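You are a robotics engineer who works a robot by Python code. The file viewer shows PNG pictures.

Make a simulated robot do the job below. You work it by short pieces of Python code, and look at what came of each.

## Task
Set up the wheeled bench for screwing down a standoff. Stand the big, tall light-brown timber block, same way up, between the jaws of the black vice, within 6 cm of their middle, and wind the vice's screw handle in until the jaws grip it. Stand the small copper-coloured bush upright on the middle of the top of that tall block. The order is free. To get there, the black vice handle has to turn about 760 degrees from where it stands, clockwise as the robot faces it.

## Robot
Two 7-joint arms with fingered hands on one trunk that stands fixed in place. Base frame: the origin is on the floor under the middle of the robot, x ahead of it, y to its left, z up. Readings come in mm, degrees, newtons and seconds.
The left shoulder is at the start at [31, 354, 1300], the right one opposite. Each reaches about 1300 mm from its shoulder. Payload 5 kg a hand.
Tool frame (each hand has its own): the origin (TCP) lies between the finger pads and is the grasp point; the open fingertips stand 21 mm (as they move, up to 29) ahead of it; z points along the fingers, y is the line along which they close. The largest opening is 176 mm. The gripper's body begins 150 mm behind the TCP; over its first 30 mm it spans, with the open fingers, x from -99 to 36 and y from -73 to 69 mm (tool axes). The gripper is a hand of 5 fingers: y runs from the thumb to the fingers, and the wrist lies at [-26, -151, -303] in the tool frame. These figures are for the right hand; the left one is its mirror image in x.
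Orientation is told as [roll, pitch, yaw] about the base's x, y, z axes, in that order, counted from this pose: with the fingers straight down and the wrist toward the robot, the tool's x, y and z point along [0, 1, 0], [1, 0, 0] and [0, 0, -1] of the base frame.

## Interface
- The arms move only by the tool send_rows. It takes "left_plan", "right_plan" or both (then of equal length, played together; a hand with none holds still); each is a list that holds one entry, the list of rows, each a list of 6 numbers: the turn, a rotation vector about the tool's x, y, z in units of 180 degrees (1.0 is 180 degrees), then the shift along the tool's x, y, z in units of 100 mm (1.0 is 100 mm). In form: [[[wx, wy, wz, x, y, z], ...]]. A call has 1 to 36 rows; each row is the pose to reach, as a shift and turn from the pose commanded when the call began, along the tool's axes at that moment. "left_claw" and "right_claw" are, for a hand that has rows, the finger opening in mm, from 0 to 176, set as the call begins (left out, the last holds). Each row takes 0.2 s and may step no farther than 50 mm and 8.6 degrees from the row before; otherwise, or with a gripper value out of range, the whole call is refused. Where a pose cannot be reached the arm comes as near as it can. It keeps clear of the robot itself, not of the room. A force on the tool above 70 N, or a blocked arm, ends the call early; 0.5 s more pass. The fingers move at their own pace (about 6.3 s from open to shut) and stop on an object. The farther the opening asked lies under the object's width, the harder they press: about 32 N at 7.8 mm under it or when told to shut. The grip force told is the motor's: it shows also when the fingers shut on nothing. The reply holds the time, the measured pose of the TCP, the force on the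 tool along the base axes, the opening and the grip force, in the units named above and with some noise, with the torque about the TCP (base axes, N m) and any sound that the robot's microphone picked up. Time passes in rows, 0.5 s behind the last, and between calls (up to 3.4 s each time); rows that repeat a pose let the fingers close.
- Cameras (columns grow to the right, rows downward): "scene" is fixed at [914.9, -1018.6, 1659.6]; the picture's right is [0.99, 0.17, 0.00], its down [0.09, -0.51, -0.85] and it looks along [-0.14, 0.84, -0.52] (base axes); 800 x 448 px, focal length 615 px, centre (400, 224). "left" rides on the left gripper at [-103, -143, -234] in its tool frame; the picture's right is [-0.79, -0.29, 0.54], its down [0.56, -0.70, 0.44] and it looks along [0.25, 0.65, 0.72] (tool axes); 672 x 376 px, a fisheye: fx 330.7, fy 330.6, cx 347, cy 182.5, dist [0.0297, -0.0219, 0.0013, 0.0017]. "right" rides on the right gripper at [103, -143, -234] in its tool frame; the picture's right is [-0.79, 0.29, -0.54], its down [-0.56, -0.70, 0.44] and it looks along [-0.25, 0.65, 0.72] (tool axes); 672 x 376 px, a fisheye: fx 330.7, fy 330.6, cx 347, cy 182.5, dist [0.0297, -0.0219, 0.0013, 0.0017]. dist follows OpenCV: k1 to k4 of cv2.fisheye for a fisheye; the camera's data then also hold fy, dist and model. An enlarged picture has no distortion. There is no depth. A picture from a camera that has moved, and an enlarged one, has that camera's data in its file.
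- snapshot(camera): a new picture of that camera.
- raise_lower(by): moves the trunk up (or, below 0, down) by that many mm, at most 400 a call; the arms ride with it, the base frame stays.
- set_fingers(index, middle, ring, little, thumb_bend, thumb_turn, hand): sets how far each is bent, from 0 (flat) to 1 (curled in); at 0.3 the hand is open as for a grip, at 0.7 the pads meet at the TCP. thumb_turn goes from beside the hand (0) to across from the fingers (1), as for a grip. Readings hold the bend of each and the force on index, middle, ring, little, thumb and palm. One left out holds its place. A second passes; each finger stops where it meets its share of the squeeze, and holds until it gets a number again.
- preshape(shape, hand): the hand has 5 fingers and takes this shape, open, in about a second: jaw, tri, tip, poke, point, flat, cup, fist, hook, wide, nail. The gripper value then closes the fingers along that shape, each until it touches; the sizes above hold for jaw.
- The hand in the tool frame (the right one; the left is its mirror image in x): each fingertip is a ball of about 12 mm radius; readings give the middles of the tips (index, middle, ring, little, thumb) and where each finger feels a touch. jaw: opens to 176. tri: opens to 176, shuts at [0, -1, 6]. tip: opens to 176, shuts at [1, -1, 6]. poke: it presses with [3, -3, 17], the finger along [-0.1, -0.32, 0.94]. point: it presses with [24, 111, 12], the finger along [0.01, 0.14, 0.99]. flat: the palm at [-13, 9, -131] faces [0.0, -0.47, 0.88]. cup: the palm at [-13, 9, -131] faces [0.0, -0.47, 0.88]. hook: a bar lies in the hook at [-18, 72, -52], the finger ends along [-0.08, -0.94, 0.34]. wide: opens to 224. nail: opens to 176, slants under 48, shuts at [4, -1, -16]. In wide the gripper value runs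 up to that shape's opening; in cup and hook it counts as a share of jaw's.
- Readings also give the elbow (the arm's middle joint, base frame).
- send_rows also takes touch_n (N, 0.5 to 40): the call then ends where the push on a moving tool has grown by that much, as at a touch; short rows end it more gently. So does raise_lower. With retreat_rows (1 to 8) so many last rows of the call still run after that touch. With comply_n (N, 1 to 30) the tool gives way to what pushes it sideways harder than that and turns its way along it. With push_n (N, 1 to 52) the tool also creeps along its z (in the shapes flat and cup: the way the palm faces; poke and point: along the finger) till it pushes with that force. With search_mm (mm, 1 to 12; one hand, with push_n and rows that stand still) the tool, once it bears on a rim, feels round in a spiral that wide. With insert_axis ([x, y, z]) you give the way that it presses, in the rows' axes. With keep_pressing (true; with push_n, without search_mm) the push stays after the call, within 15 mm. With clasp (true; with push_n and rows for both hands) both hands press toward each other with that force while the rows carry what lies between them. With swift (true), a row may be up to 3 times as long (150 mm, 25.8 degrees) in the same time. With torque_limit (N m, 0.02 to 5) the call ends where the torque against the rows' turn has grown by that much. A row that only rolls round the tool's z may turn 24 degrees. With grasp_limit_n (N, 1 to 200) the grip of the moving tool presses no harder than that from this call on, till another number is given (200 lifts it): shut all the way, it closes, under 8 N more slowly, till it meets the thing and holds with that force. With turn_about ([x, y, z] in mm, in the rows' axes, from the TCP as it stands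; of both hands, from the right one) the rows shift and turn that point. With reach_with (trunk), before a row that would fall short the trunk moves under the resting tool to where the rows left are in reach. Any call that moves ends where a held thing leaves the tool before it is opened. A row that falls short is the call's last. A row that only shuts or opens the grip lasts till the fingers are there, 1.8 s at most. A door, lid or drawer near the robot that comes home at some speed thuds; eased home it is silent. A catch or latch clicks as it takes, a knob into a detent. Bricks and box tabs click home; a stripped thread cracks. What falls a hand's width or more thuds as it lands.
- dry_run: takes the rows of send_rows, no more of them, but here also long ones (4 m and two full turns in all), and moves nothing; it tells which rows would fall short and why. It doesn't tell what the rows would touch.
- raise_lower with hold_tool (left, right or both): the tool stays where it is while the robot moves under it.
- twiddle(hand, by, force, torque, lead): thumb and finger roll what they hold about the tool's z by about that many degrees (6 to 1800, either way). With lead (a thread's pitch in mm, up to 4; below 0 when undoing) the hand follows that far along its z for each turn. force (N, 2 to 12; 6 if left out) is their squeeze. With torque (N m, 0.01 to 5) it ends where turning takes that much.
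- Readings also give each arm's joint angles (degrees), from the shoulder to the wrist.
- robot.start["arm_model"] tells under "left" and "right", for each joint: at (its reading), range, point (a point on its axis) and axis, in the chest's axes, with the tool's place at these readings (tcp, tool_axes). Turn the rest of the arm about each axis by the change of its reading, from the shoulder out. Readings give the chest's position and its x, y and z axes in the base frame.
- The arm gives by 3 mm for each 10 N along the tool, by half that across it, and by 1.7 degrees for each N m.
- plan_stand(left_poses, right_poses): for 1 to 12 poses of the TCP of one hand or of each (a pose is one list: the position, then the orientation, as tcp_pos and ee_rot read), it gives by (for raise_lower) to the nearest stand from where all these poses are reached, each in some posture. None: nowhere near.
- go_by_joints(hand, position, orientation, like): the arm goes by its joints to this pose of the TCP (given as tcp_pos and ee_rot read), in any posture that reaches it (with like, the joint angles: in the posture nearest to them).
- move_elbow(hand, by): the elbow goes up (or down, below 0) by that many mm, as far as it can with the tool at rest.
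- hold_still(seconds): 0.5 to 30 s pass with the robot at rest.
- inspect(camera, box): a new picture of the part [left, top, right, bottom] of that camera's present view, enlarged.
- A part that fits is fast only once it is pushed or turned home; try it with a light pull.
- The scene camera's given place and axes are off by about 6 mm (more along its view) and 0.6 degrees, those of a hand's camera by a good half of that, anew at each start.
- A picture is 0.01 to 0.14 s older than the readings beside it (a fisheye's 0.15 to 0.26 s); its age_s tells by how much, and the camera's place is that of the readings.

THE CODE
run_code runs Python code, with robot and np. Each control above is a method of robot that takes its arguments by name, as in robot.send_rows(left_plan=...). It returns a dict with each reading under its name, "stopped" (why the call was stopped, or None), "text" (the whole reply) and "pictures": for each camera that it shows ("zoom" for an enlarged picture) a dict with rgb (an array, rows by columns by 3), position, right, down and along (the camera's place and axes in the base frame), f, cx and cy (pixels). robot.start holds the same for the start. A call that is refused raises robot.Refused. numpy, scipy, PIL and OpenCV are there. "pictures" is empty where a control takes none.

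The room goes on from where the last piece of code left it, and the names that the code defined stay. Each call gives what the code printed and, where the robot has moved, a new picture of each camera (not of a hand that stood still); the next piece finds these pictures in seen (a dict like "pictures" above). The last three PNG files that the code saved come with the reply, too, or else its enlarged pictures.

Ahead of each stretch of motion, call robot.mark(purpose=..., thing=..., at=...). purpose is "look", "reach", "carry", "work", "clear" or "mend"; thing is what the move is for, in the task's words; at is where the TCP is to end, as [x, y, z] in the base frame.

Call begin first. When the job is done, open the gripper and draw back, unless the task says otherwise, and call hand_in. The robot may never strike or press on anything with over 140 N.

Request:
begin()

```text
The code runs in /workdir/runs/start0.
t: 0.0
left_tcp_pos: [858.0, 360.3, 1199.1]
left_ee_rot: [0.1, 0.1, 0.1]
left_contact_force: [0.8, 0.5, -0.5]
left_torque: [-0.03, 0.02, 0.0]
left_gripper_width: 175.5
left_grasp_force: 0.0
left_shape: jaw
left_bend: [0.3, 0.3, 0.3, 0.3, 0.3, 0.97]
left_finger forces: [0.0, 0.0, 0.0, 0.1, 0.0, 0.0]
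left_fingertips: [[-11.2, 99.9, 5.5], [18.8, 100.1, 6.8], [47.8, 100.7, 0.6], [74.8, 97.5, -31.6], [0.4, -101.0, 4.0]]
left_joint angles: [66.8, 21.5, -17.7, 97.5, 29.7, -115.6, 21.3]
left_elbow: [466.5, 527.7, 1127.0]
right_tcp_pos: [731.5, -326.8, 1129.5]
right_ee_rot: [-0.2, 0.0, 0.1]
right_contact_force: [-0.2, -0.3, 0.2]
right_torque: [-0.01, 0.0, 0.02]
right_gripper_width: 175.6
right_grasp_force: 0.1
right_shape: jaw
right_bend: [0.3, 0.3, 0.3, 0.3, 0.3, 0.97]
right_finger forces: [0.0, 0.0, 0.0, 0.0, 0.0, 0.0]
right_fingertips: [[11.4, 100.2, 6.0], [-19.1, 99.9, 6.7], [-48.0, 101.0, 0.5], [-75.3, 97.5, -31.5], [0.5, -100.8, 3.4]]
right_joint angles: [61.3, 36.5, -29.9, 119.5, 45.9, -113.6, 44.3]
right_elbow: [398.4, -637.0, 1115.6]
trunk travel left (down, up): [-459.0, 342.0]
chest position: [30.4, 1.3, 1301.8]
chest axes: [[0.9983, 0.0, -0.0581], [0.0, 1.0, 0.0], [0.0581, 0.0, 0.9983]]
at 0 s; pictures: scene, right, left
```

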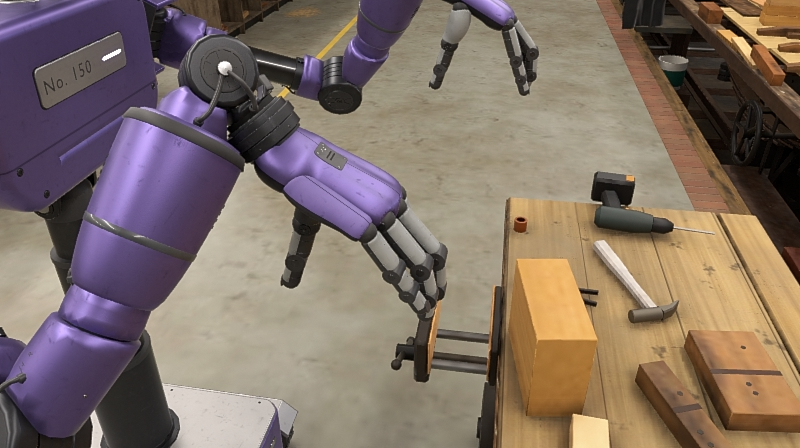

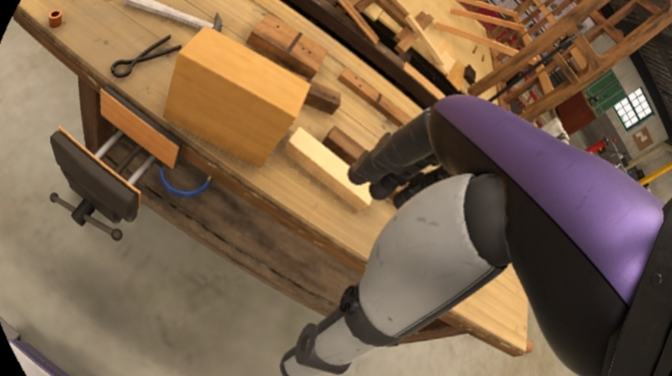

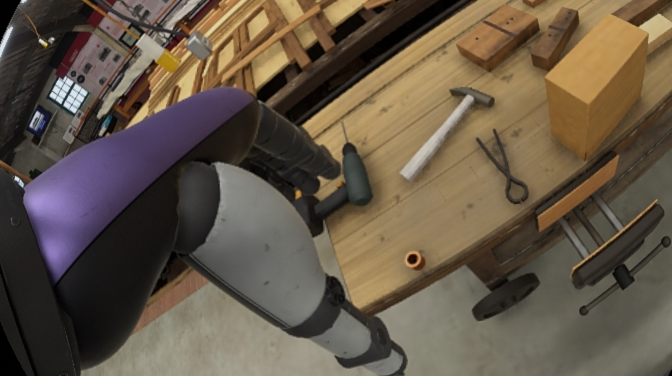

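```python
from PIL import Image
import cv2, json
S=robot.start
print(S.keys())
for k,p in S['pictures'].items():
    print(k,{a:(b if a!='rgb' else b.shape) for a,b in p.items()})
print(json.dumps(S['arm_model'],default=lambda o:np.array(o).tolist()))
z1=robot.inspect(camera='scene',box=[370,240,630,448])
print({a:(b if a!='rgb' else b.shape) for a,b in z1['pictures']['zoom'].items()})
z2=robot.inspect(camera='right',box=[20,70,220,260])
z3=robot.inspect(camera='left',box=[500,140,672,330])
```

```text
dict_keys(['stopped', 'text', 't', 'left_tcp_pos', 'left_ee_rot', 'left_contact_force', 'left_torque', 'left_gripper_width', 'left_grasp_force', 'left_shape', 'left_bend', 'left_finger forces', 'left_fingertips', 'left_joint angles', 'left_elbow', 'right_tcp_pos', 'right_ee_rot', 'right_contact_force', 'right_torque', 'right_gripper_width', 'right_grasp_force', 'right_shape', 'right_bend', 'right_finger forces', 'right_fingertips', 'right_joint angles', 'right_elbow', 'trunk travel left (down, up)', 'chest position', 'chest axes', 'pictures', 'arm_model'])
scene {'position': array([  914.9, -1018.6,  1659.6]), 'right': array([0.9857, 0.1684, 0.    ]), 'down': array([ 0.0876, -0.5124, -0.8543]), 'along': array([-0.1439,  0.842 , -0.5199]), 'f': 615.4, 'cx': 400.0, 'cy': 224.0, 'age_s': 0.108, 'rgb': (448, 800, 3)}
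right {'position': array([ 588.7, -224.5, 1365.3]), 'right': array([ 0.2871, -0.7898,  0.5421]), 'down': array([-0.7029, -0.5581, -0.441 ]), 'along': array([ 0.6508, -0.2544, -0.7153]), 'f': 330.7, 'cx': 347.0, 'cy': 182.5, 'fy': 330.6, 'dist': array([ 0.0297, -0.0219,  0.0013,  0.0017]), 'model': 'fisheye', 'age_s': 0.24, 'rgb': (376, 672, 3)}
left {'position': array([ 715.9,  257.5, 1432.2]), 'right': array([-0.2871, -0.7905, -0.541 ]), 'down': array([-0.7026,  0.5576, -0.4419]), 'along': array([ 0.6511,  0.2533, -0.7154]), 'f': 330.7, 'cx': 347.0, 'cy': 182.5, 'fy': 330.6, 'dist': array([ 0.0297, -0.0219,  0.0013,  0.0017]), 'model': 'fisheye', 'age_s': 0.203, 'rgb': (376, 672, 3)}
{"left": {"at": [66.76, 21.46, -17.68, 97.54, 29.66, -115.63, 21.3], "range": [[-66.0, 170.0], [-23.0, 147.0], [-147.0, 147.0], [2.0, 144.0], [-164.0, 164.0], [-115.0, 115.0], [-172.0, 172.0]], "point": [[1.1, 268.3, -0.3], [1.1, 354.1, -0.3], [129.9, 408.9, -53.4], [447.7, 526.4, -146.6], [532.8, 489.9, -26.0], [642.1, 387.1, 249.0], [678.3, 387.2, 207.6]], "axis": [[0.0, -1.0, 0.0], [0.3813, 0.0, 0.9245], [-0.8604, -0.3659, 0.3548], [0.2065, -0.8867, -0.4137], [-0.349, 0.3282, -0.8777], [-0.2729, -0.9317, -0.2399], [-0.6573, -0.0016, 0.7537]], "slides": [false, false, false, false, false, false, false], "tcp": [814.1, 361.4, -42.1], "tool_axes": [[-0.001, 1.0, 0.0012], [0.9975, 0.0009, 0.0714], [0.0714, 0.0013, -0.9975]]}, "right": {"at": [61.26, 36.49, -29.85, 119.5, 45.95, -113.59, 44.29], "range": [[-66.0, 170.0], [-23.0, 147.0], [-147.0, 147.0], [2.0, 144.0], [-164.0, 164.0], [-115.0, 115.0], [-172.0, 172.0]], "point": [[1.1, -268.4, -0.3], [1.1, -354.2, -0.3], [107.5, -443.2, -56.6], [380.3, -636.3, -165.0], [449.2, -553.6, -57.8], [521.6, -352.7, 171.5], [557.7, -352.8, 130.1]], "axis":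 [[0.0, -1.0, 0.0], [-0.468, 0.0, -0.8837], [0.7105, -0.5946, -0.3763], [-0.2229, -0.6973, 0.6812], [0.231, 0.6411, 0.7319], [0.5257, -0.7152, 0.4606], [0.6578, -0.0015, -0.7532]], "slides": [false, false, false, false, false, false, false], "tcp": [693.7, -327.0, -119.5], "tool_axes": [[0.0004, 1.0, -0.0017], [0.9974, -0.0002, 0.0721], [0.0721, -0.0017, -0.9974]]}}
{'position': array([  914.9, -1018.6,  1659.6]), 'right': array([0.9857, 0.1684, 0.    ]), 'down': array([ 0.0876, -0.5124, -0.8543]), 'along': array([-0.1439,  0.842 , -0.5199]), 'f': 1325.6, 'cx': 184.6, 'cy': -34.5, 'age_s': 0.108, 'rgb': (448, 800, 3)}
at 0 s; pictures: 002_zoom.png, 003_zoom.png, 004_zoom.png
```

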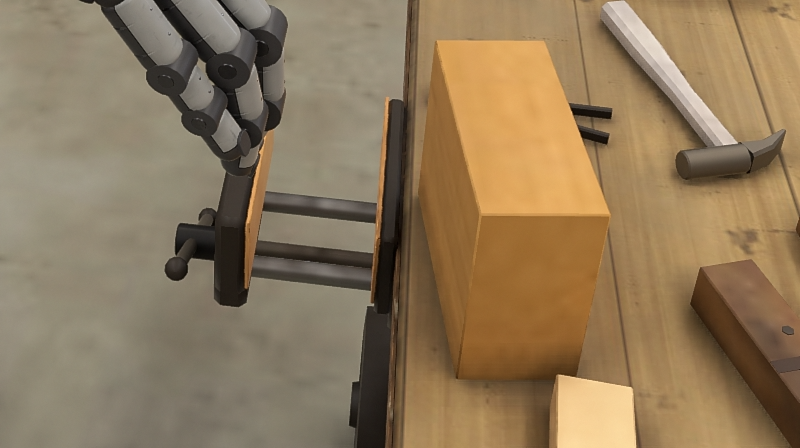

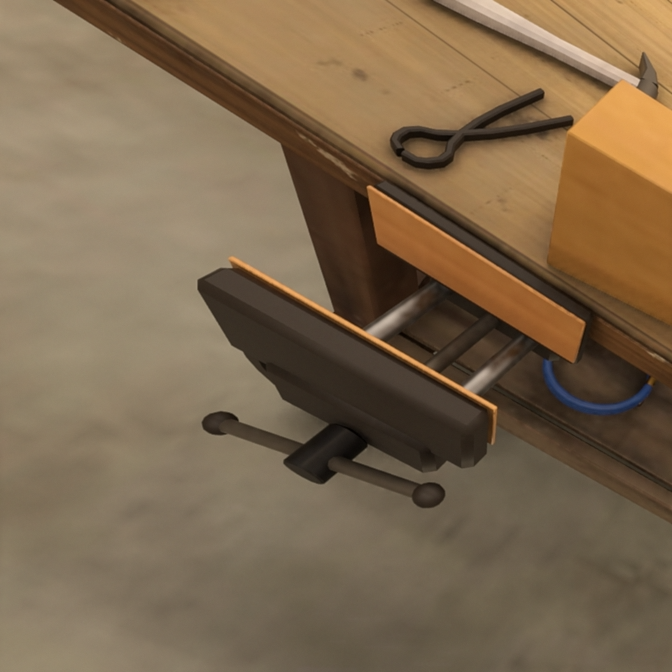

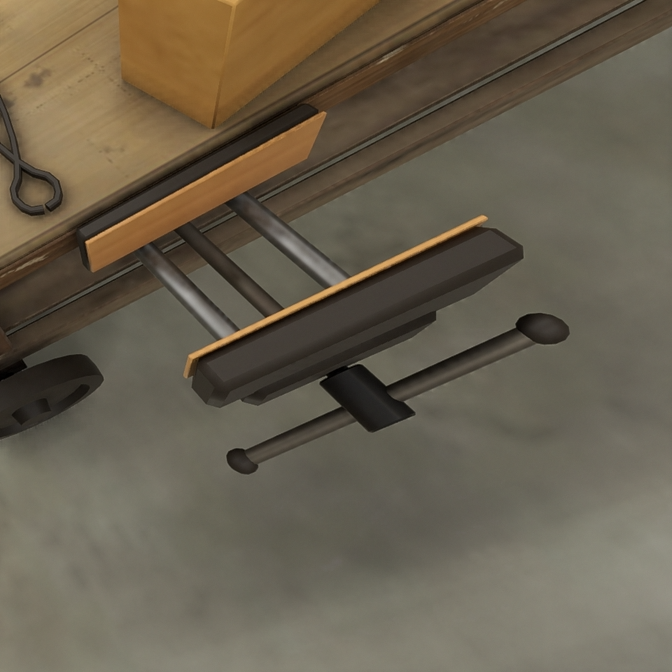

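```python
def ray(p,uv):
    u,v=uv
    if p.get('model')=='fisheye':
        K=np.array([[p['f'],0,p['cx']],[0,p['fy'],p['cy']],[0,0,1.]])
        x,y=cv2.fisheye.undistortPoints(np.array([[[u,v]]],float),K,np.array(p['dist'],float))[0,0]
    else:
        x=(u-p['cx'])/p['f'];y=(v-p['cy'])/p.get('fy',p['f'])
    d=x*np.array(p['right'])+y*np.array(p['down'])+np.array(p['along'])
    return np.array(p['position'],float),d/np.linalg.norm(d)
def proj(p,X):
    X=np.atleast_2d(np.array(X,float))-np.array(p['position'])
    c=np.stack([X@np.array(p['right']),X@np.array(p['down']),X@np.array(p['along'])],1)
    if p.get('model')=='fisheye':
        r=np.hypot(c[:,0],c[:,1]);th=np.arctan2(r,c[:,2]);k=p['dist']
        td=th*(1+k[0]*th**2+k[1]*th**4+k[2]*th**6+k[3]*th**8)
        return np.stack([p['cx']+p['f']*td*c[:,0]/r,p['cy']+p['fy']*td*c[:,1]/r],1)
    return np.stack([p['cx']+p['f']*c[:,0]/c[:,2],p['cy']+p.get('fy',p['f'])*c[:,1]/c[:,2]],1)
def tri(*obs):
    A=np.zeros((3,3));b=np.zeros(3);R=[]
    for p,uv in obs:
        o,d=ray(p,uv);M=np.eye(3)-np.outer(d,d);A+=M;b+=M@o;R.append((o,M))
    X=np.linalg.solve(A,b)
    return X.round(1),[round(float(np.linalg.norm(M@(X-o))),1) for o,M in R]
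def onz(p,uv,z):
    o,d=ray(p,uv);return (o+d*(z-o[2])/d[2]).round(1)
Z1,Z2,Z3=[z['pictures']['zoom'] for z in (z1,z2,z3)]
print('ball -y',tri((Z1,(176,269)),(Z2,(428,495)),(Z3,(543,328))))
print('ball +y',tri((Z1,(208,216)),(Z2,(219,423)),(Z3,(242,461))))
print('fixed top -y',tri((Z2,(584,322)),(Z3,(326,112))))
print('fixed top +y',tri((Z1,(387,97)),(Z2,(368,187)),(Z3,(86,243))))
print('mov top -y',tri((Z2,(497,407)),(Z3,(485,216))))
print('mov top +y',tri((Z2,(232,257)),(Z3,(188,355))))
z4=robot.inspect(camera='right',box=[150,10,330,180])
z5=robot.inspect(camera='left',box=[520,0,672,170])
z6=robot.inspect(camera='scene',box=[480,190,580,260])
Z4,Z5,Z6=[z['pictures']['zoom'] for z in (z4,z5,z6)]
```

```text
ball -y (array([738.6, -67.8, 716.1]), [5.3, 5.7, 0.9])
ball +y (array([738.7, 143.9, 596.3]), [6.0, 6.5, 0.6])
fixed top -y (array([931.9, -75. , 789.5]), [1.9, 1.9])
fixed top +y (array([933.6, 148.3, 791.3]), [4.9, 5.4, 1.0])
mov top -y (array([809.1, -75.4, 788.1]), [1.8, 1.8])
mov top +y (array([810.2, 147.6, 787.3]), [2.7, 2.7])
at 0 s; pictures: 005_zoom.png, 006_zoom.png, 007_zoom.png
```

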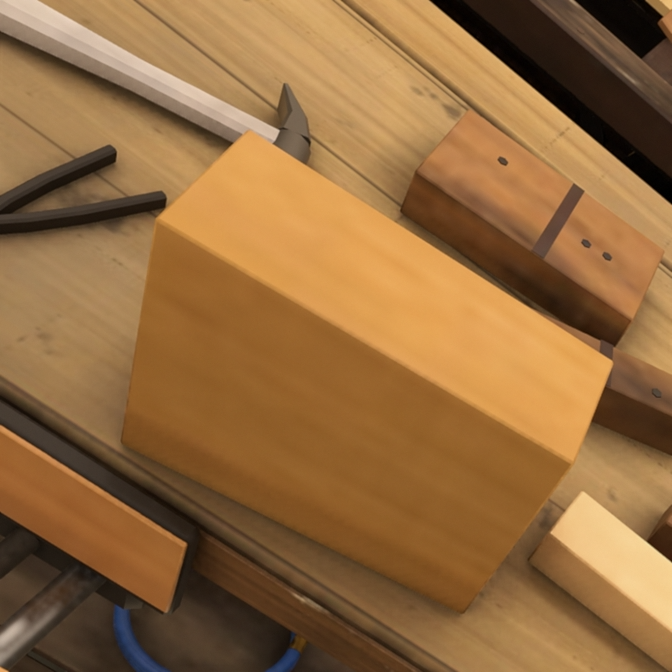

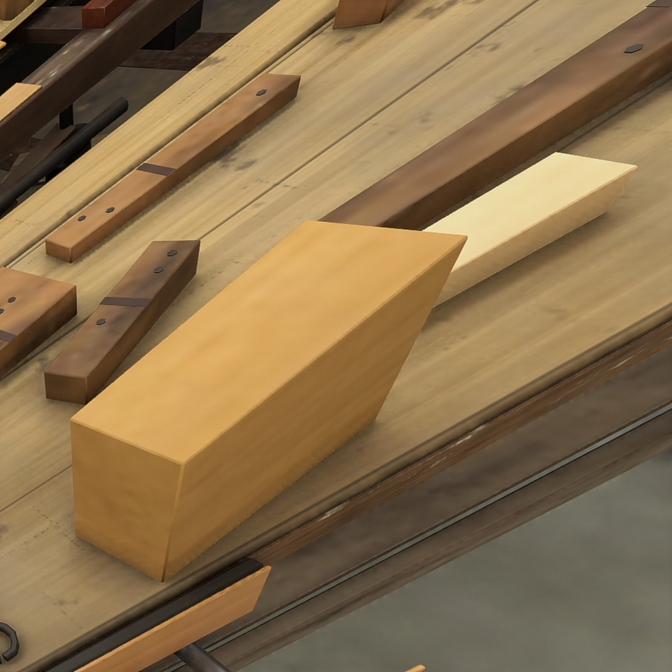

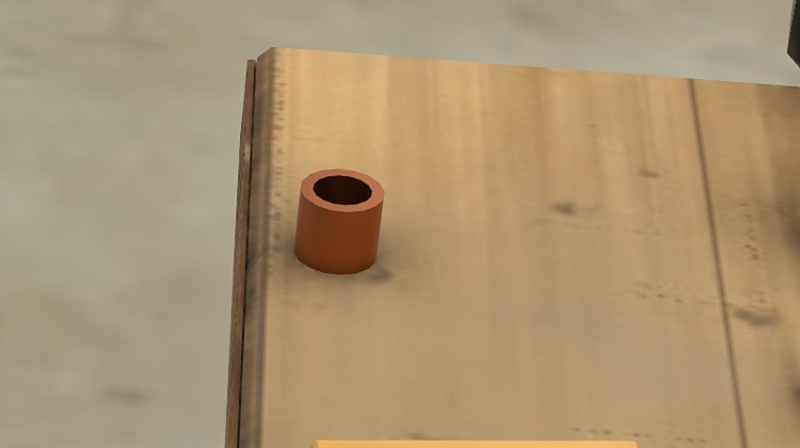

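```python
z7=robot.inspect(camera='right',box=[25,0,95,55])
z8=robot.inspect(camera='left',box=[380,225,450,295])
z9=robot.inspect(camera='scene',box=[380,310,510,395])
Z7,Z8,Z9=[z['pictures']['zoom'] for z in (z7,z8,z9)]
```

```text
at 0 s; pictures: 008_zoom.png, 009_zoom.png, 010_zoom.png
```

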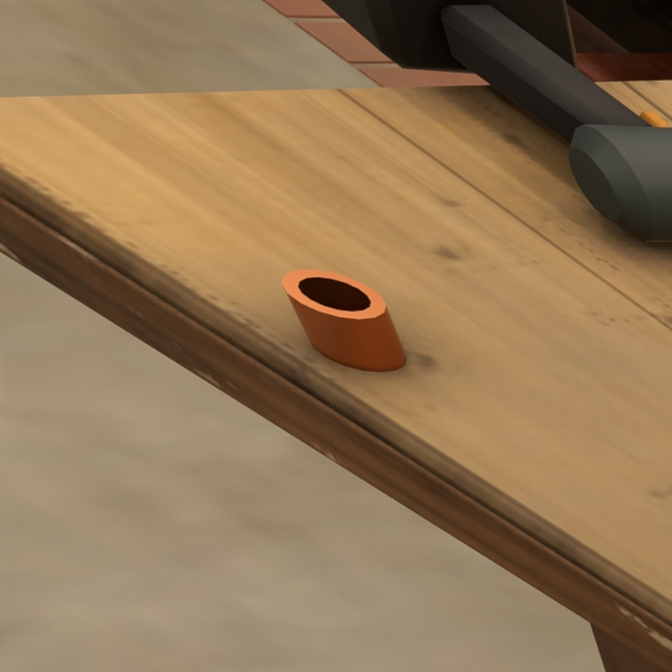

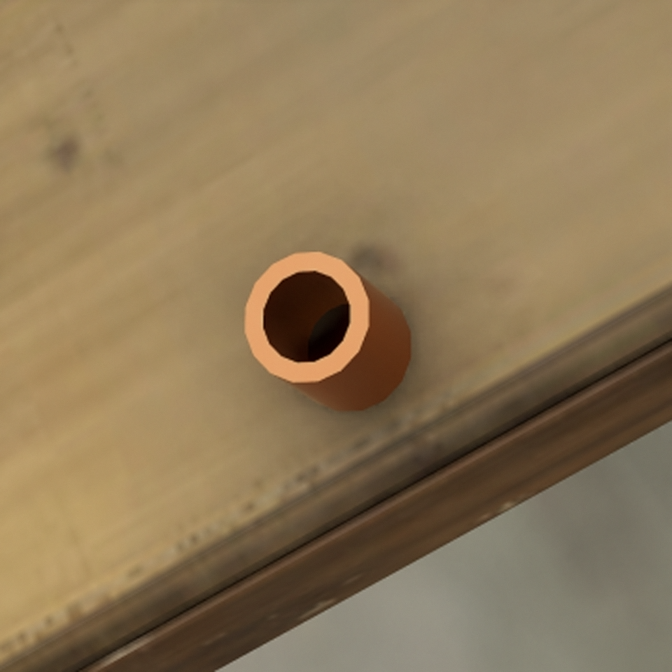

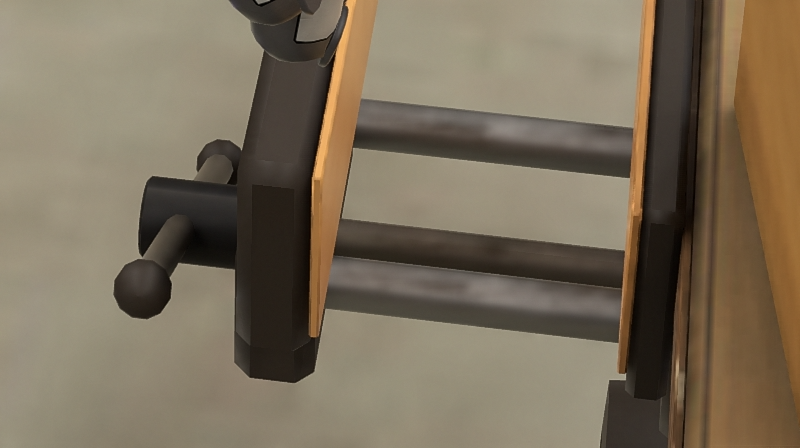

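```python
from scipy.optimize import least_squares
from scipy.spatial.transform import Rotation as Ro
for Z in (Z1,Z6,Z9): Z['cam']='scene'
for Z in (Z2,Z4,Z7): Z['cam']='right'
for Z in (Z3,Z5,Z8): Z['cam']='left'
OBS={
'ball-':[(Z9,(142.5,289)),(Z2,(428,495)),(Z3,(543,328))],
'ball+':[(Z9,(219,162)),(Z2,(219,423)),(Z3,(242,461))],
'fix-':[(Z9,(634,208)),(Z2,(584,322)),(Z3,(326,112))],
'fix+':[(Z1,(386,97)),(Z2,(368,187)),(Z3,(86,243))],
'fixlow-':[(Z9,(619,372)),(Z2,(574,362)),(Z3,(309,166))],
'mov-':[(Z9,(320,180)),(Z2,(497,407)),(Z3,(484,215))],
'mov+':[(Z2,(232,257)),(Z3,(188,355))],
'b_near+':[(Z1,(436,41)),(Z4,(157,220)),(Z5,(183,464))],
'b_far+':[(Z1,(543,41)),(Z4,(249,130)),(Z5,(71,420))],
'b_near-':[(Z1,(481,215)),(Z4,(571,462)),(Z5,(467,236))],
'b_far-':[(Z1,(610,215)),(Z4,(613,362)),(Z5,(305,221))],
'bb_near+':[(Z1,(419,207)),(Z4,(122,441)),(Z5,(163,582))],
'bb_near-':[(Z1,(457,378)),(Z4,(464,613)),(Z5,(376,421))],
'bush':[(Z6,(342,190)),(Z7,(334,294)),(Z8,(307,317))],
'knot1':[(Z6,(564,208)),(Z7,(446,252)),(Z8,(66,152))],
'knot2':[(Z6,(378,274)),(Z7,(421,359)),(Z8,(369,259))],
}
def corr(p,x):
    q=dict(p);R=Ro.from_rotvec(np.radians(x[3:])).as_matrix()
    q['position']=np.array(p['position'])+x[:3]
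    for k in ('right','down','along'): q[k]=R@np.array(p[k])
    return q
cams=['scene','right','left'];names=list(OBS)
sig={'scene':(6,.6),'right':(3.5,.35),'left':(3.5,.35)}
def res(x):
    r=[]
    for i,c in enumerate(cams):
        r+=list(x[6*i:6*i+3]/sig[c][0])+list(x[6*i+3:6*i+6]/sig[c][1])
    for j,n in enumerate(names):
        X=x[18+3*j:21+3*j]
        for p,uv in OBS[n]:
            i=cams.index(p['cam']);o,d=ray(corr(p,x[6*i:6*i+6]),uv)
            r+=list(np.cross(d,X-o)/0.7)
    return np.array(r)
x0=np.concatenate([np.zeros(18)]+[tri(*OBS[n])[0] for n in names])
sol=least_squares(res,x0);x=sol.x
print(sol.cost);print(x[:18].reshape(3,6).round(2))
CC={c:x[6*i:6*i+6] for i,c in enumerate(cams)}
P={n:x[18+3*j:21+3*j] for j,n in enumerate(names)}
C=lambda p:corr(p,CC[p['cam']])
for n in names: print(n,P[n].round(1),tri(*[(C(p),uv) for p,uv in OBS[n]])[1],tri(*OBS[n])[0])
```

```text
119.9773465936226
[[-5.63  4.97 -0.15 -0.11  0.55 -0.39]
 [ 5.76 -0.83  0.28  0.34  0.13 -0.02]
 [-3.85 -0.86 -0.22 -0.21 -0.19  0.01]]
ball- [736.6 -68.5 724.2] [0.1, 0.9, 0.8] [738.7 -67.7 716.2]
ball+ [736.8 141.  604.7] [0.2, 1.1, 1.2] [738.7 143.9 595.2]
fix- [928.7 -74.6 800.1] [0.3, 0.5, 0.4] [932.4 -73.3 794. ]
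fix+ [930.1 145.1 797.3] [0.7, 0.8, 0.9] [933.1 148.1 791.5]
fixlow- [926.9 -72.9 710.5] [2.0, 3.3, 4.5] [930.8 -71.6 703.5]
mov- [808.4 -74.9 798.2] [0.1, 0.2, 0.3] [811.  -73.9 791.3]
mov+ [809.4 145.3 797.2] [0.3, 0.3] [810.2 147.6 787.3]
b_near+ [966.3  -8.4 978.6] [0.8, 0.6, 0.3] [969.6  -6.2 974.6]
b_far+ [1061.6    6.5  978.2] [0.5, 0.4, 0.3] [1065.4    9.   974.8]
b_near- [1000.7 -234.   978.1] [0.2, 1.0, 1.0] [1005.3 -233.9  973.8]
b_far- [1096.5 -220.   977.9] [0.4, 1.0, 1.0] [1101.7 -219.5  974.3]
bb_near+ [969.2  -9.7 790.1] [5.1, 5.6, 2.0] [973.2  -7.6 784.1]
bb_near- [ 999.9 -233.6  798.8] [0.8, 1.2, 1.0] [1004.7 -233.6  792.9]
bush [989.7 400.  827.2] [0.7, 0.4, 0.7] [992.3 404.9 822.4]
knot1 [1085.4  450.8  797.1] [0.3, 0.4, 0.2] [1088.3  455.8  792.9]
knot2 [1007.1  384.5  798.4] [0.1, 0.4, 0.3] [1010.   389.3  793.4]
at 0 s; pictures: none, as the robot has not moved
```

```python
OBS['fixlow-']=[(Z9,(619,372)),(Z2,(574,362))]
OBS['bb_near+']=[(Z4,(122,441)),(Z5,(163,582))]
names=list(OBS)
x0=np.concatenate([np.zeros(18)]+[tri(*OBS[n])[0] for n in names])
sol=least_squares(res,x0);x=sol.x
print(sol.cost);print(x[:18].reshape(3,6).round(2))
CC={c:x[6*i:6*i+6] for i,c in enumerate(cams)}
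P={n:x[18+3*j:21+3*j] for j,n in enumerate(names)}
for n in names: print(n,P[n].round(1),tri(*[(C(p),uv) for p,uv in OBS[n]])[1],tri(*OBS[n])[0])
J=sol.jac;cov=np.linalg.inv(J.T@J);print(np.sqrt(np.diag(cov))[18:].reshape(-1,3).round(1)[:3])
za=robot.inspect(camera='right',box=[40,170,140,255])
zb=robot.inspect(camera='left',box=[565,220,672,325])
zc=robot.inspect(camera='right',box=[80,90,190,200])
ZA,ZB,ZC=[z['pictures']['zoom'] for z in (za,zb,zc)]
ZA['cam']='right';ZB['cam']='left';ZC['cam']='right'
```

```text
13.190105382472819
[[-4.65  0.14  1.47 -0.14  0.46 -0.29]
 [ 3.73 -0.78 -0.87  0.27 -0.04  0.09]
 [-2.15  0.73  0.37 -0.17  0.03  0.03]]
ball- [736.5 -68.4 719.8] [0.3, 0.6, 0.4] [738.7 -67.7 716.2]
ball+ [736.4 142.3 599.2] [0.1, 0.3, 0.3] [738.7 143.9 595.2]
fix- [929.6 -74.1 796.4] [0.1, 0.1, 0.1] [932.4 -73.3 794. ]
fix+ [930.7 146.7 793.6] [0.6, 0.5, 0.7] [933.1 148.1 791.5]
fixlow- [929.5 -74.8 710.1] [0.1, 0.1] [932.7 -73.6 706.7]
mov- [808.7 -74.7 794.4] [0.2, 0.3, 0.1] [811.  -73.9 791.3]
mov+ [809.4 146.7 793.6] [0.2, 0.2] [810.2 147.6 787.3]
b_near+ [967.2  -7.3 976. ] [0.5, 0.5, 0.3] [969.6  -6.2 974.6]
b_far+ [1062.9    7.9  975.7] [0.2, 0.1, 0.3] [1065.4    9.   974.8]
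b_near- [1002.2 -234.   975.4] [0.5, 0.9, 0.8] [1005.3 -233.9  973.8]
b_far- [1098.5 -219.7  975.3] [0.3, 0.4, 0.5] [1101.7 -219.5  974.3]
bb_near+ [966.7  -6.6 797. ] [0.3, 0.3] [969.2  -6.9 790.5]
bb_near- [1001.4 -233.8  795.1] [0.6, 1.4, 1.6] [1004.7 -233.6  792.9]
bush [990.3 403.  823.8] [0.4, 0.2, 0.5] [992.3 404.9 822.4]
knot1 [1086.2  454.   793.7] [0.3, 0.3, 0.2] [1088.3  455.8  792.9]
knot2 [1007.8  387.4  794.8] [0.2, 0.5, 0.3] [1010.   389.3  793.4]
[[3.7 3.4 5. ]
 [4.1 4.  6.1]
 [3.7 3.3 4.7]]
at 0 s; pictures: 011_zoom.png, 012_zoom.png, 013_zoom.png
```

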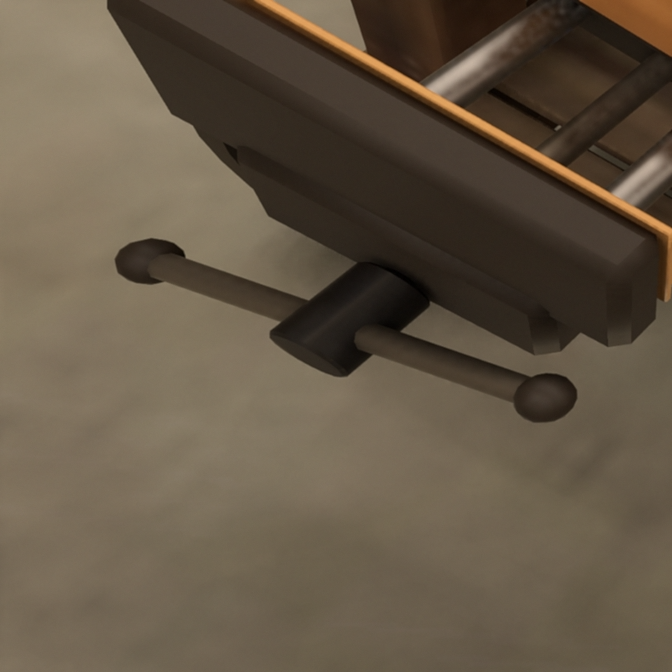

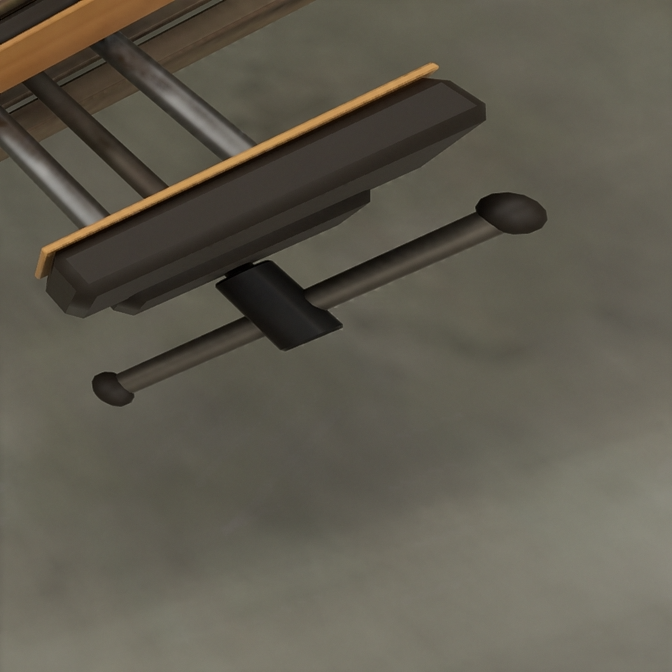

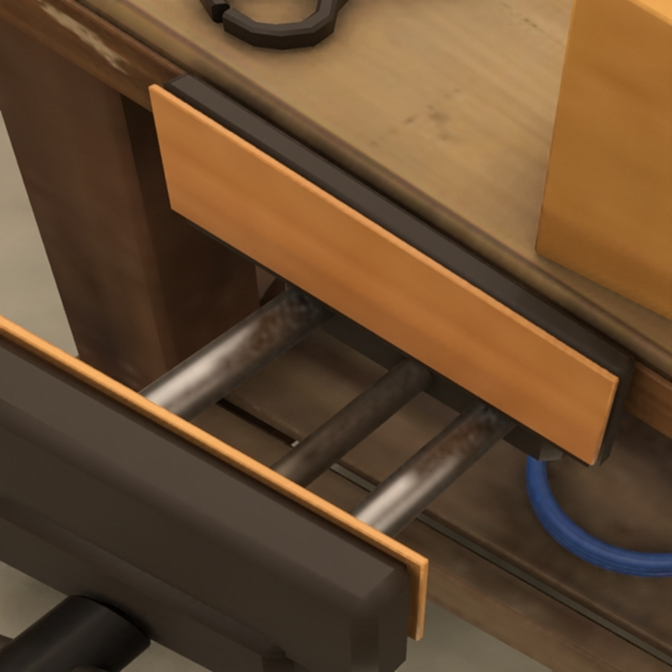

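```python
def yz(*obs):
    # line along x: intersect in yz-plane
    A=[];b=[]
    for p,uv in obs:
        o,d=ray(C(p),uv);n=np.array([-d[2],d[1]]);n/=np.linalg.norm(n);A.append(n);b.append(n@o[1:])
    A=np.array(A);b=np.array(b);s=np.linalg.lstsq(A,b,rcond=None)[0]
    return s.round(1),(A@s-b).round(1)
print('rod+',yz((Z9,(490,137)),(ZC,(228,357)),(ZB,(45,172))))
print('rod-',yz((Z9,(480,299)),(ZC,(432,468)),(ZB,(180,97))))
print('screw',yz((Z9,(480,256)),(ZC,(350,422)),(ZB,(95,137))))
def size(p,a,b,X):
    p=C(p);o,d1=ray(p,a);o,d2=ray(p,b);return round(float(np.arccos(d1@d2)*np.linalg.norm(X-o)),1)
print('rod d',size(Z9,(493,111),(488,163),np.array([870,90,690])))
print('ball d',size(Z9,(114,289),(171,289),P['ball-']))
print('bar d',size(Z9,(153,240),(182,251),P['ball-']+[0,40,-20]))
print('hub d',size(Z9,(205,181),(197,264),np.array([740,37,660])))
def ony(p,uv,y):
    o,d=ray(C(p),uv);return (o+d*(y-o[1])/d[1]).round(1)
print('hub end',ony(Z9,(143,215),37),'jaw outer',ony(Z9,(235,330),-68),ony(Z9,(251,185),-75),ony(Z9,(295,187),-75),ony(Z9,(311,335),-75),ony(Z9,(318,337),-75))
print('jaw bottom',tri((C(Z9),(250,377)),(C(ZA),(559,349))),tri((C(Z9),(235,362)),(C(ZA),(534,353))))
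print('bush d',size(Z8,(246,317),(369,317),P['bush']),size(Z6,(300,190),(384,191),P['bush']),size(Z8,(263,317),(350,317),P['bush']))
print('bush bottom',tri((C(Z8),(352,347)),(C(Z6),(336,252)),(C(Z7),(358,347))))
sc=dict(S['pictures']['scene']);sc['cam']='scene'
print('pale block',tri((C(Z4),(583,491)),(C(Z1),(633,386))),tri((C(Z4),(546,535)),(C(Z1),(557,375))))
print('bench edge',onz(C(Z6),(270,48),795),onz(C(Z8),(400,470),795))
```

```text
rod+ (array([ 87.8, 681.6]), array([ 0.4, -0.6,  0.3]))
rod- (array([-15.3, 683.8]), array([ 0.7, -1. ,  0.5]))
screw (array([ 37.5, 657.3]), array([ 0.3, -0.5,  0.3]))
rod d 22.9
ball d 23.1
bar d 13.0
hub d 36.1
hub end [718.2  37.  659.8] jaw outer [774.6 -68.  702.1] [781.6 -75.  788. ] [798.9 -75.  789.4] [806.4 -75.  711.2] [809.3 -75.  710.6]
jaw bottom (array([777. , -37.6, 645.4]), [0.3, 0.3]) (array([769.5, -30.2, 645.5]), [0.3, 0.3])
bush d 31.4 33.9 22.2
bush bottom (array([990.4, 402.7, 794.2]), [0.9, 0.5, 0.4])
pale block (array([1133.4, -255.4,  833.7]), [0.7, 0.7]) (array([1076.1, -250.6,  830.9]), [0.4, 0.4])
bench edge [961.5 573.9 795. ] [954.1 405.4 795. ]
at 0 s; pictures: none, as the robot has not moved
```

```python
from scipy.spatial.transform import Slerp
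R0=np.array([[0,1,0],[1,0,0],[0,0,-1.]]).T
def Rm(rpy): return Ro.from_euler('xyz',rpy,degrees=True).as_matrix()@R0
def rpy_of(R): return Ro.from_matrix(R@R0.T).as_euler('xyz',degrees=True)
ST={k:v for k,v in S.items() if k not in('pictures','arm_model')}
def upd(r):
    ST.update({k:v for k,v in r.items() if k!='pictures'});return r
def pose(h): return np.array(ST[h+'_tcp_pos'],float),Rm(ST[h+'_ee_rot'])
def rows_of(h,poses,base=None):
    p0,Rr=base if base is not None else pose(h)
    return [[float(v) for v in np.r_[Ro.from_matrix(Rr.T@R).as_rotvec()/np.pi,Rr.T@(np.array(p)-p0)/100]] for p,R in poses]
def bez(pts,t):
    pts=[np.array(p,float) for p in pts]
    while len(pts)>1: pts=[a*(1-t)+b*t for a,b in zip(pts,pts[1:])]
    return pts[0]
def ease(n,a=0.25,b=0.3):
    t=(np.arange(n)+.5)/n;v=np.minimum(1,np.minimum(t/a if a else 9,(1-t)/b if b else 9));v=np.sin(v*np.pi/2)
    return np.cumsum(v)/v.sum()
def path(pts,Ra,Rb,n,rot=(0,0.85),a=.25,b=.3):
    ts=np.linspace(0,1,400);Q=np.array([bez(pts,t) for t in ts]);s=np.r_[0,np.cumsum(np.linalg.norm(np.diff(Q,axis=0),axis=1))];s/=s[-1]
    sl=Slerp([0,1],Ro.from_matrix([Ra,Rb]));out=[]
    for u in ease(n,a,b):
        w=np.clip((u-rot[0])/(rot[1]-rot[0]),0,1)
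        out.append((np.array([np.interp(u,s,Q[:,i]) for i in range(3)]),sl(w).as_matrix()))
    return out
def steps(h,poses):
    pp=[pose(h)]+poses
    return round(max(np.linalg.norm(a[0]-b[0]) for a,b in zip(pp,pp[1:])),1),round(max(np.degrees(Ro.from_matrix(a[1].T@b[1]).magnitude()) for a,b in zip(pp,pp[1:])),1)
def show(r,h):
    print('stopped',r.get('stopped'))
    o='left' if h=='right' else 'right'
    print('\n'.join(l for l in r['text'].split('\n') if not l.startswith(o)))
bc=np.mean([P[k] for k in('b_near+','b_far+','b_near-','b_far-')],0)
lv=(P['b_near+']-P['b_near-']+P['b_far+']-P['b_far-'])/2;byaw=np.degrees(np.arctan2(-lv[0],lv[1]))
print(bc,byaw,np.linalg.norm(lv))
Rg=Rm([0,0,byaw]);G=bc+Rg[:,0]*8+[0,0,-38]
p,R=pose('right')
PT=path([p,p+[140,110,0],G+[0,0,170],G+[0,0,130],G],R,Rg,18,rot=(0,.7))
print(G,steps('right',PT));print(np.array([q[0] for q in PT]).round())
print(robot.dry_run(right_plan=[rows_of('right',PT)])['text'])
for pit in (-30,-45,-60):
  for yw in (0,15):
    Rc=Rm([0,pit,yw]);tip=np.array([24,110,0.])
    L=[list(np.array([755,37+90*np.cos(a),658+90*np.sin(a)])-Rc@tip)+[0,pit,yw] for a in np.radians(np.arange(0,360,45))]
    print(pit,yw,robot.plan_stand(right_poses=[[float(v) for v in l] for l in L])['text'])
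```

```text
[1032.69339873 -113.3105957   975.62010854] 8.837979613168448 229.86792435861938
[1031.46427178 -105.40558167  937.62010854] (np.float64(34.1), np.float64(0.9))
[[ 736. -323. 1129.]
 [ 750. -313. 1129.]
 [ 770. -297. 1129.]
 [ 796. -277. 1128.]
 [ 823. -257. 1126.]
 [ 850. -237. 1124.]
 [ 877. -216. 1120.]
 [ 904. -196. 1115.]
 [ 932. -177. 1109.]
 [ 958. -158. 1100.]
 [ 984. -139. 1088.]
 [1006. -123. 1068.]
 [1022. -112. 1040.]
 [1029. -107. 1008.]
 [1031. -106.  980.]
 [1031. -105.  957.]
 [1031. -105.  943.]
 [1031. -105.  938.]]
every row is in reach
right fingertips at the last pose, as now bent (base frame): [[1128.0, -80.0, 934.0], [1133.0, -110.0, 933.0], [1138.0, -138.0, 940.0], [1139.0, -166.0, 972.0], [931.0, -122.0, 936.0]]
-30 0 by: 0.0
-30 15 by: 0.0
-45 0 by: -100.0
-45 15 by: -100.0
-60 0 by: -200.0
-60 15 by: -200.0
at 0 s; pictures: scene
```

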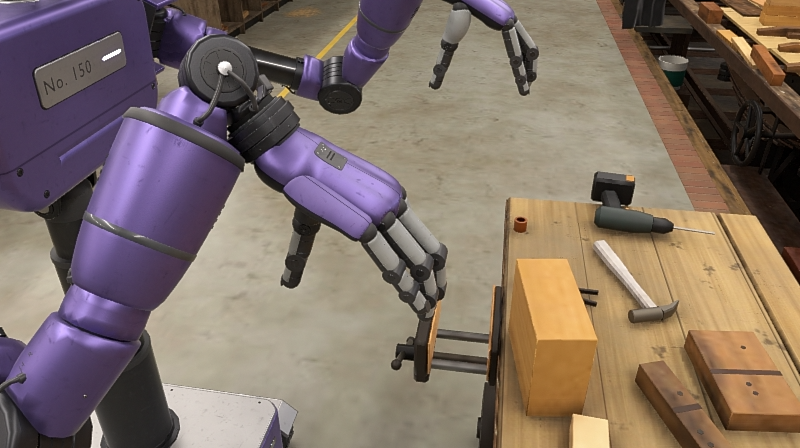

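```python
robot.mark(purpose='reach',thing='tall light-brown timber block',at=G.round().tolist())
r=upd(robot.send_rows(right_plan=[rows_of('right',PT)],right_claw=135));show(r,'right')
```

```text
stopped None
t: 4.9
right_tcp_pos: [1030.8, -105.0, 939.7]
right_ee_rot: [0.1, -0.2, 8.5]
right_contact_force: [1.3, 0.6, -0.6]
right_torque: [0.02, -0.01, -0.01]
right_gripper_width: 133.4
right_grasp_force: 0.1
right_shape: jaw
right_bend: [0.4, 0.39, 0.39, 0.4, 0.4, 0.99]
right_finger forces: [0.1, 0.0, 0.1, 0.1, 0.1, 0.0]
right_fingertips: [[9.7, 79.2, 7.1], [-19.1, 79.5, 6.7], [-48.7, 81.3, 0.0], [-74.0, 80.6, -24.0], [-0.9, -80.7, 4.6]]
right_joint angles: [72.3, 11.1, -54.9, 62.2, 37.2, -73.1, 31.7]
right_elbow: [502.5, -422.8, 1149.2]
right joints allow a turn about the tool's z of: [60.0, -50.0]
trunk travel left (down, up): [-459.0, 342.0]
chest position: [30.3, 1.3, 1302.2]
chest axes: [[0.9983, 0.0, -0.0579], [0.0, 1.0, -0.0001], [0.0579, 0.0001, 0.9983]]
at 5 s; pictures: scene, right
```

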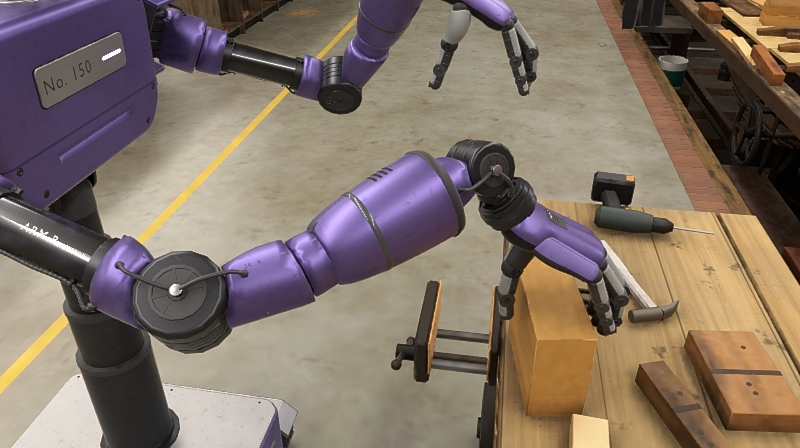

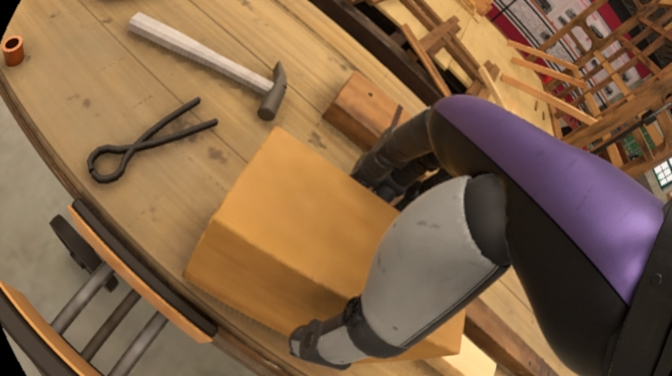

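```python
zd=robot.inspect(camera='right',box=[150,100,350,300]);ZD=zd['pictures']['zoom']
ze=robot.inspect(camera='right',box=[40,176,240,376]);ZE=ze['pictures']['zoom']
Rr0=Rm(S['right_ee_rot']);Rl0=Rm(S['left_ee_rot'])
def CH(p,h):
    # carry the mount correction along with the hand
    D=pose(h)[1]@(Rr0 if h=='right' else Rl0).T
    return corr(p,np.r_[D@CC[h][:3],D@CC[h][3:]])
for n in('b_near+','b_far+','bb_near+'): print(n,proj(CH(ZD,'right'),P[n]).round(),proj(ZD,P[n]).round())
for n in('fix+','fix-'): print(n,proj(CH(ZE,'right'),P[n]).round(),proj(ZE,P[n]).round())
print(ZD['f'],ZE['f'])
```

```text
b_near+ [[268. 378.]] [[276. 364.]]
b_far+ [[459. 109.]] [[463. 102.]]
bb_near+ [[143. 567.]] [[148. 556.]]
fix+ [[269. 123.]] [[274. 117.]]
fix- [[602. 361.]] [[604. 353.]]
941.2 527.6
at 5 s; pictures: 024_zoom.png, 025_zoom.png
```

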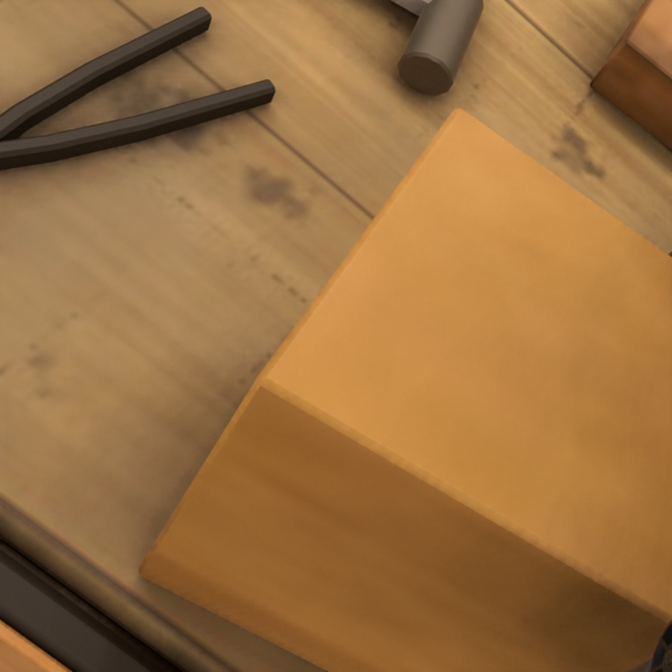

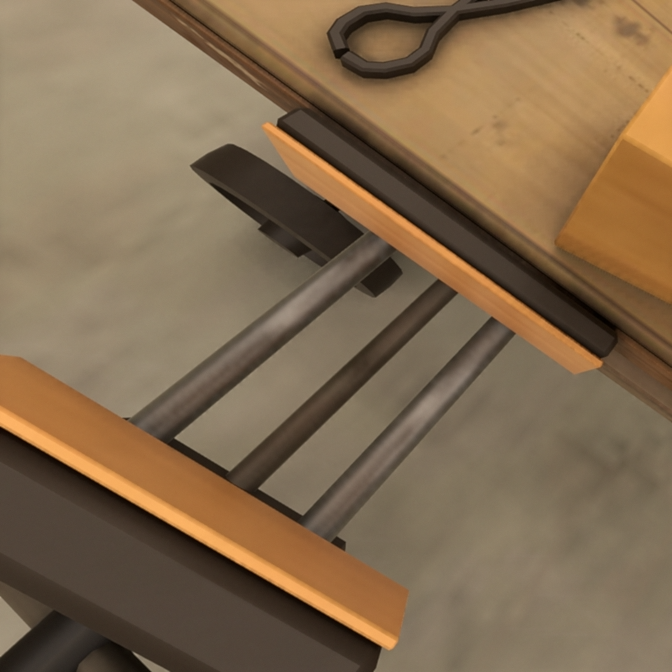

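```python
r=upd(robot.send_rows(right_plan=[[[0,0,0,0,0,0]]],right_claw=80));show(r,'right')
```

```text
stopped None
t: 6.4
right_tcp_pos: [1028.8, -106.8, 939.5]
right_ee_rot: [0.1, 0.2, 8.9]
right_contact_force: [-5.1, -0.6, 0.3]
right_mean force: [-1.78, -0.15, 0.08]
right_torque: [0.01, 0.05, 0.24]
right_gripper_width: 90.2
right_grasp_force: 32.3
right_shape: jaw
right_bend: [0.5, 0.5, 0.5, 0.51, 0.49, 1.0]
right_finger forces: [14.8, 7.9, 3.9, 0.9, 31.9, 0.1]
right_fingertips: [[9.5, 57.4, 7.1], [-19.2, 58.0, 6.7], [-48.0, 58.1, -0.1], [-73.9, 56.8, -20.7], [0.8, -61.0, 4.5]]
right_touch: [[9.7, 48.3, 6.4], [-18.5, 48.2, 7.1], [-48.2, 47.9, 0.3], [-73.6, 48.6, -21.0], [0.0, -51.1, 5.0]]
right_joint angles: [72.3, 11.1, -54.8, 62.1, 37.5, -73.2, 31.3]
right_elbow: [502.5, -422.8, 1149.2]
right joints allow a turn about the tool's z of: [60.0, -50.0]
trunk travel left (down, up): [-459.0, 342.0]
chest position: [30.3, 1.3, 1302.1]
chest axes: [[0.9983, 0.0, -0.0579], [0.0, 1.0, -0.0001], [0.0579, 0.0001, 0.9983]]
at 6 s; pictures: scene, right
```

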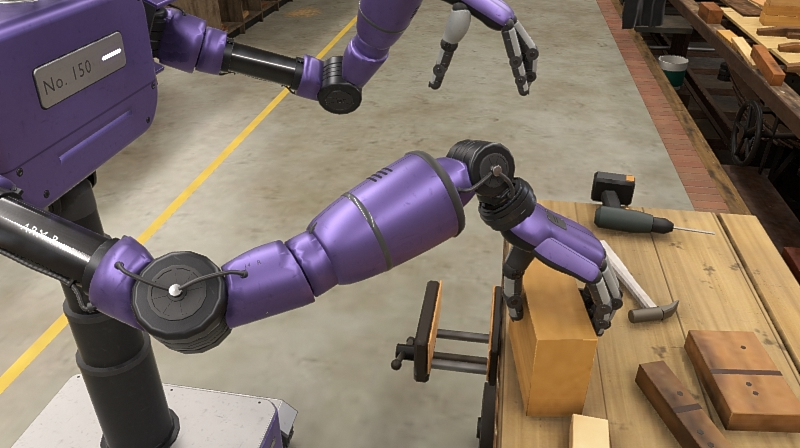

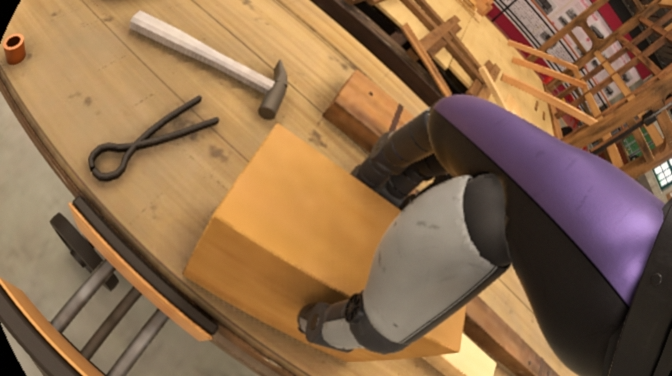

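```python
robot.mark(purpose='carry',thing='tall light-brown timber block',at=[872,44,839])
p,R=pose('right')
PT=path([p,p+[0,0,30],p+[-6,4,45]],R,R,5,a=.5,b=.3)
r=upd(robot.send_rows(right_plan=[rows_of('right',PT)]));show(r,'right')
```

```text
stopped None
t: 7.8
right_tcp_pos: [1026.0, -103.0, 985.3]
right_ee_rot: [0.0, -0.1, 8.8]
right_contact_force: [3.4, -0.3, -15.4]
right_torque: [0.02, 0.16, 0.14]
right_gripper_width: 88.6
right_grasp_force: 31.8
right_shape: jaw
right_bend: [0.49, 0.49, 0.5, 0.52, 0.5, 1.0]
right_finger forces: [17.9, 9.0, 4.3, 0.0, 28.1, 0.1]
right_fingertips: [[9.8, 57.9, 7.1], [-19.2, 58.0, 6.7], [-48.0, 58.1, -0.1], [-74.4, 55.5, -21.0], [-0.1, -60.2, 4.4]]
right_touch: [[9.9, 48.7, 7.0], [-20.1, 49.3, 8.0], [-47.8, 47.7, 3.5], -, [-0.3, -50.1, 5.5]]
right_joint angles: [74.4, 11.1, -53.6, 63.8, 38.0, -76.6, 31.4]
right_elbow: [506.6, -421.3, 1167.2]
right joints allow a turn about the tool's z of: [60.0, -50.0]
trunk travel left (down, up): [-459.0, 342.0]
chest position: [31.5, -0.6, 1300.6]
chest axes: [[0.9982, 0.0, -0.0592], [0.0, 1.0, 0.0002], [0.0592, -0.0002, 0.9982]]
at 8 s; pictures: scene, right
```

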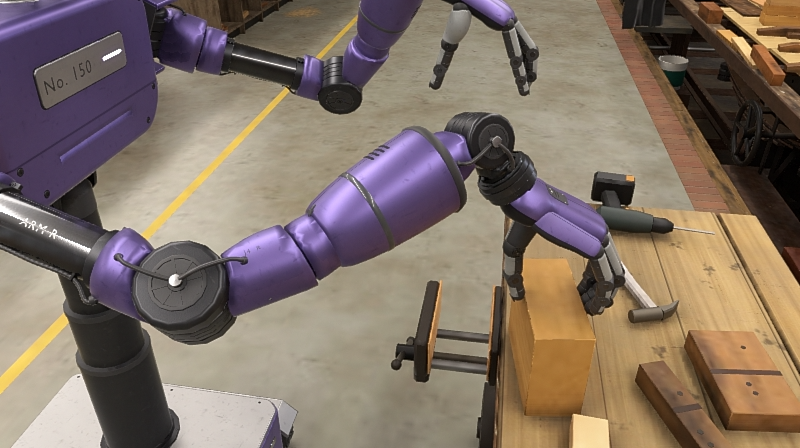

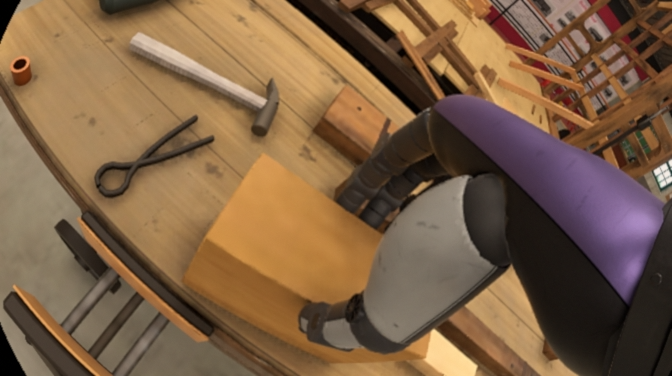

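```python
r=robot.inspect(camera='scene',box=[470,230,650,440]);upd(r);ZF=r['pictures']['zoom'];ZF['cam']='scene';print(r['text'])
for n in('b_near+','b_far+','b_near-','b_far-','bb_near-'): print(n,proj(C(ZF),P[n]).round())
r=robot.inspect(camera='right',box=[170,130,440,376]);ZG=r['pictures']['zoom']
r=robot.inspect(camera='left',box=[520,0,672,170]);ZH=r['pictures']['zoom']
```

```text
2.13 times; it has an f, cx and cy of its own
b_near+ [[307.  62.]]
b_far+ [[413.  62.]]
b_near- [[352. 234.]]
b_far- [[480. 235.]]
bb_near- [[328. 396.]]
at 8 s; pictures: 030_zoom.png, 031_zoom.png, 032_zoom.png
```

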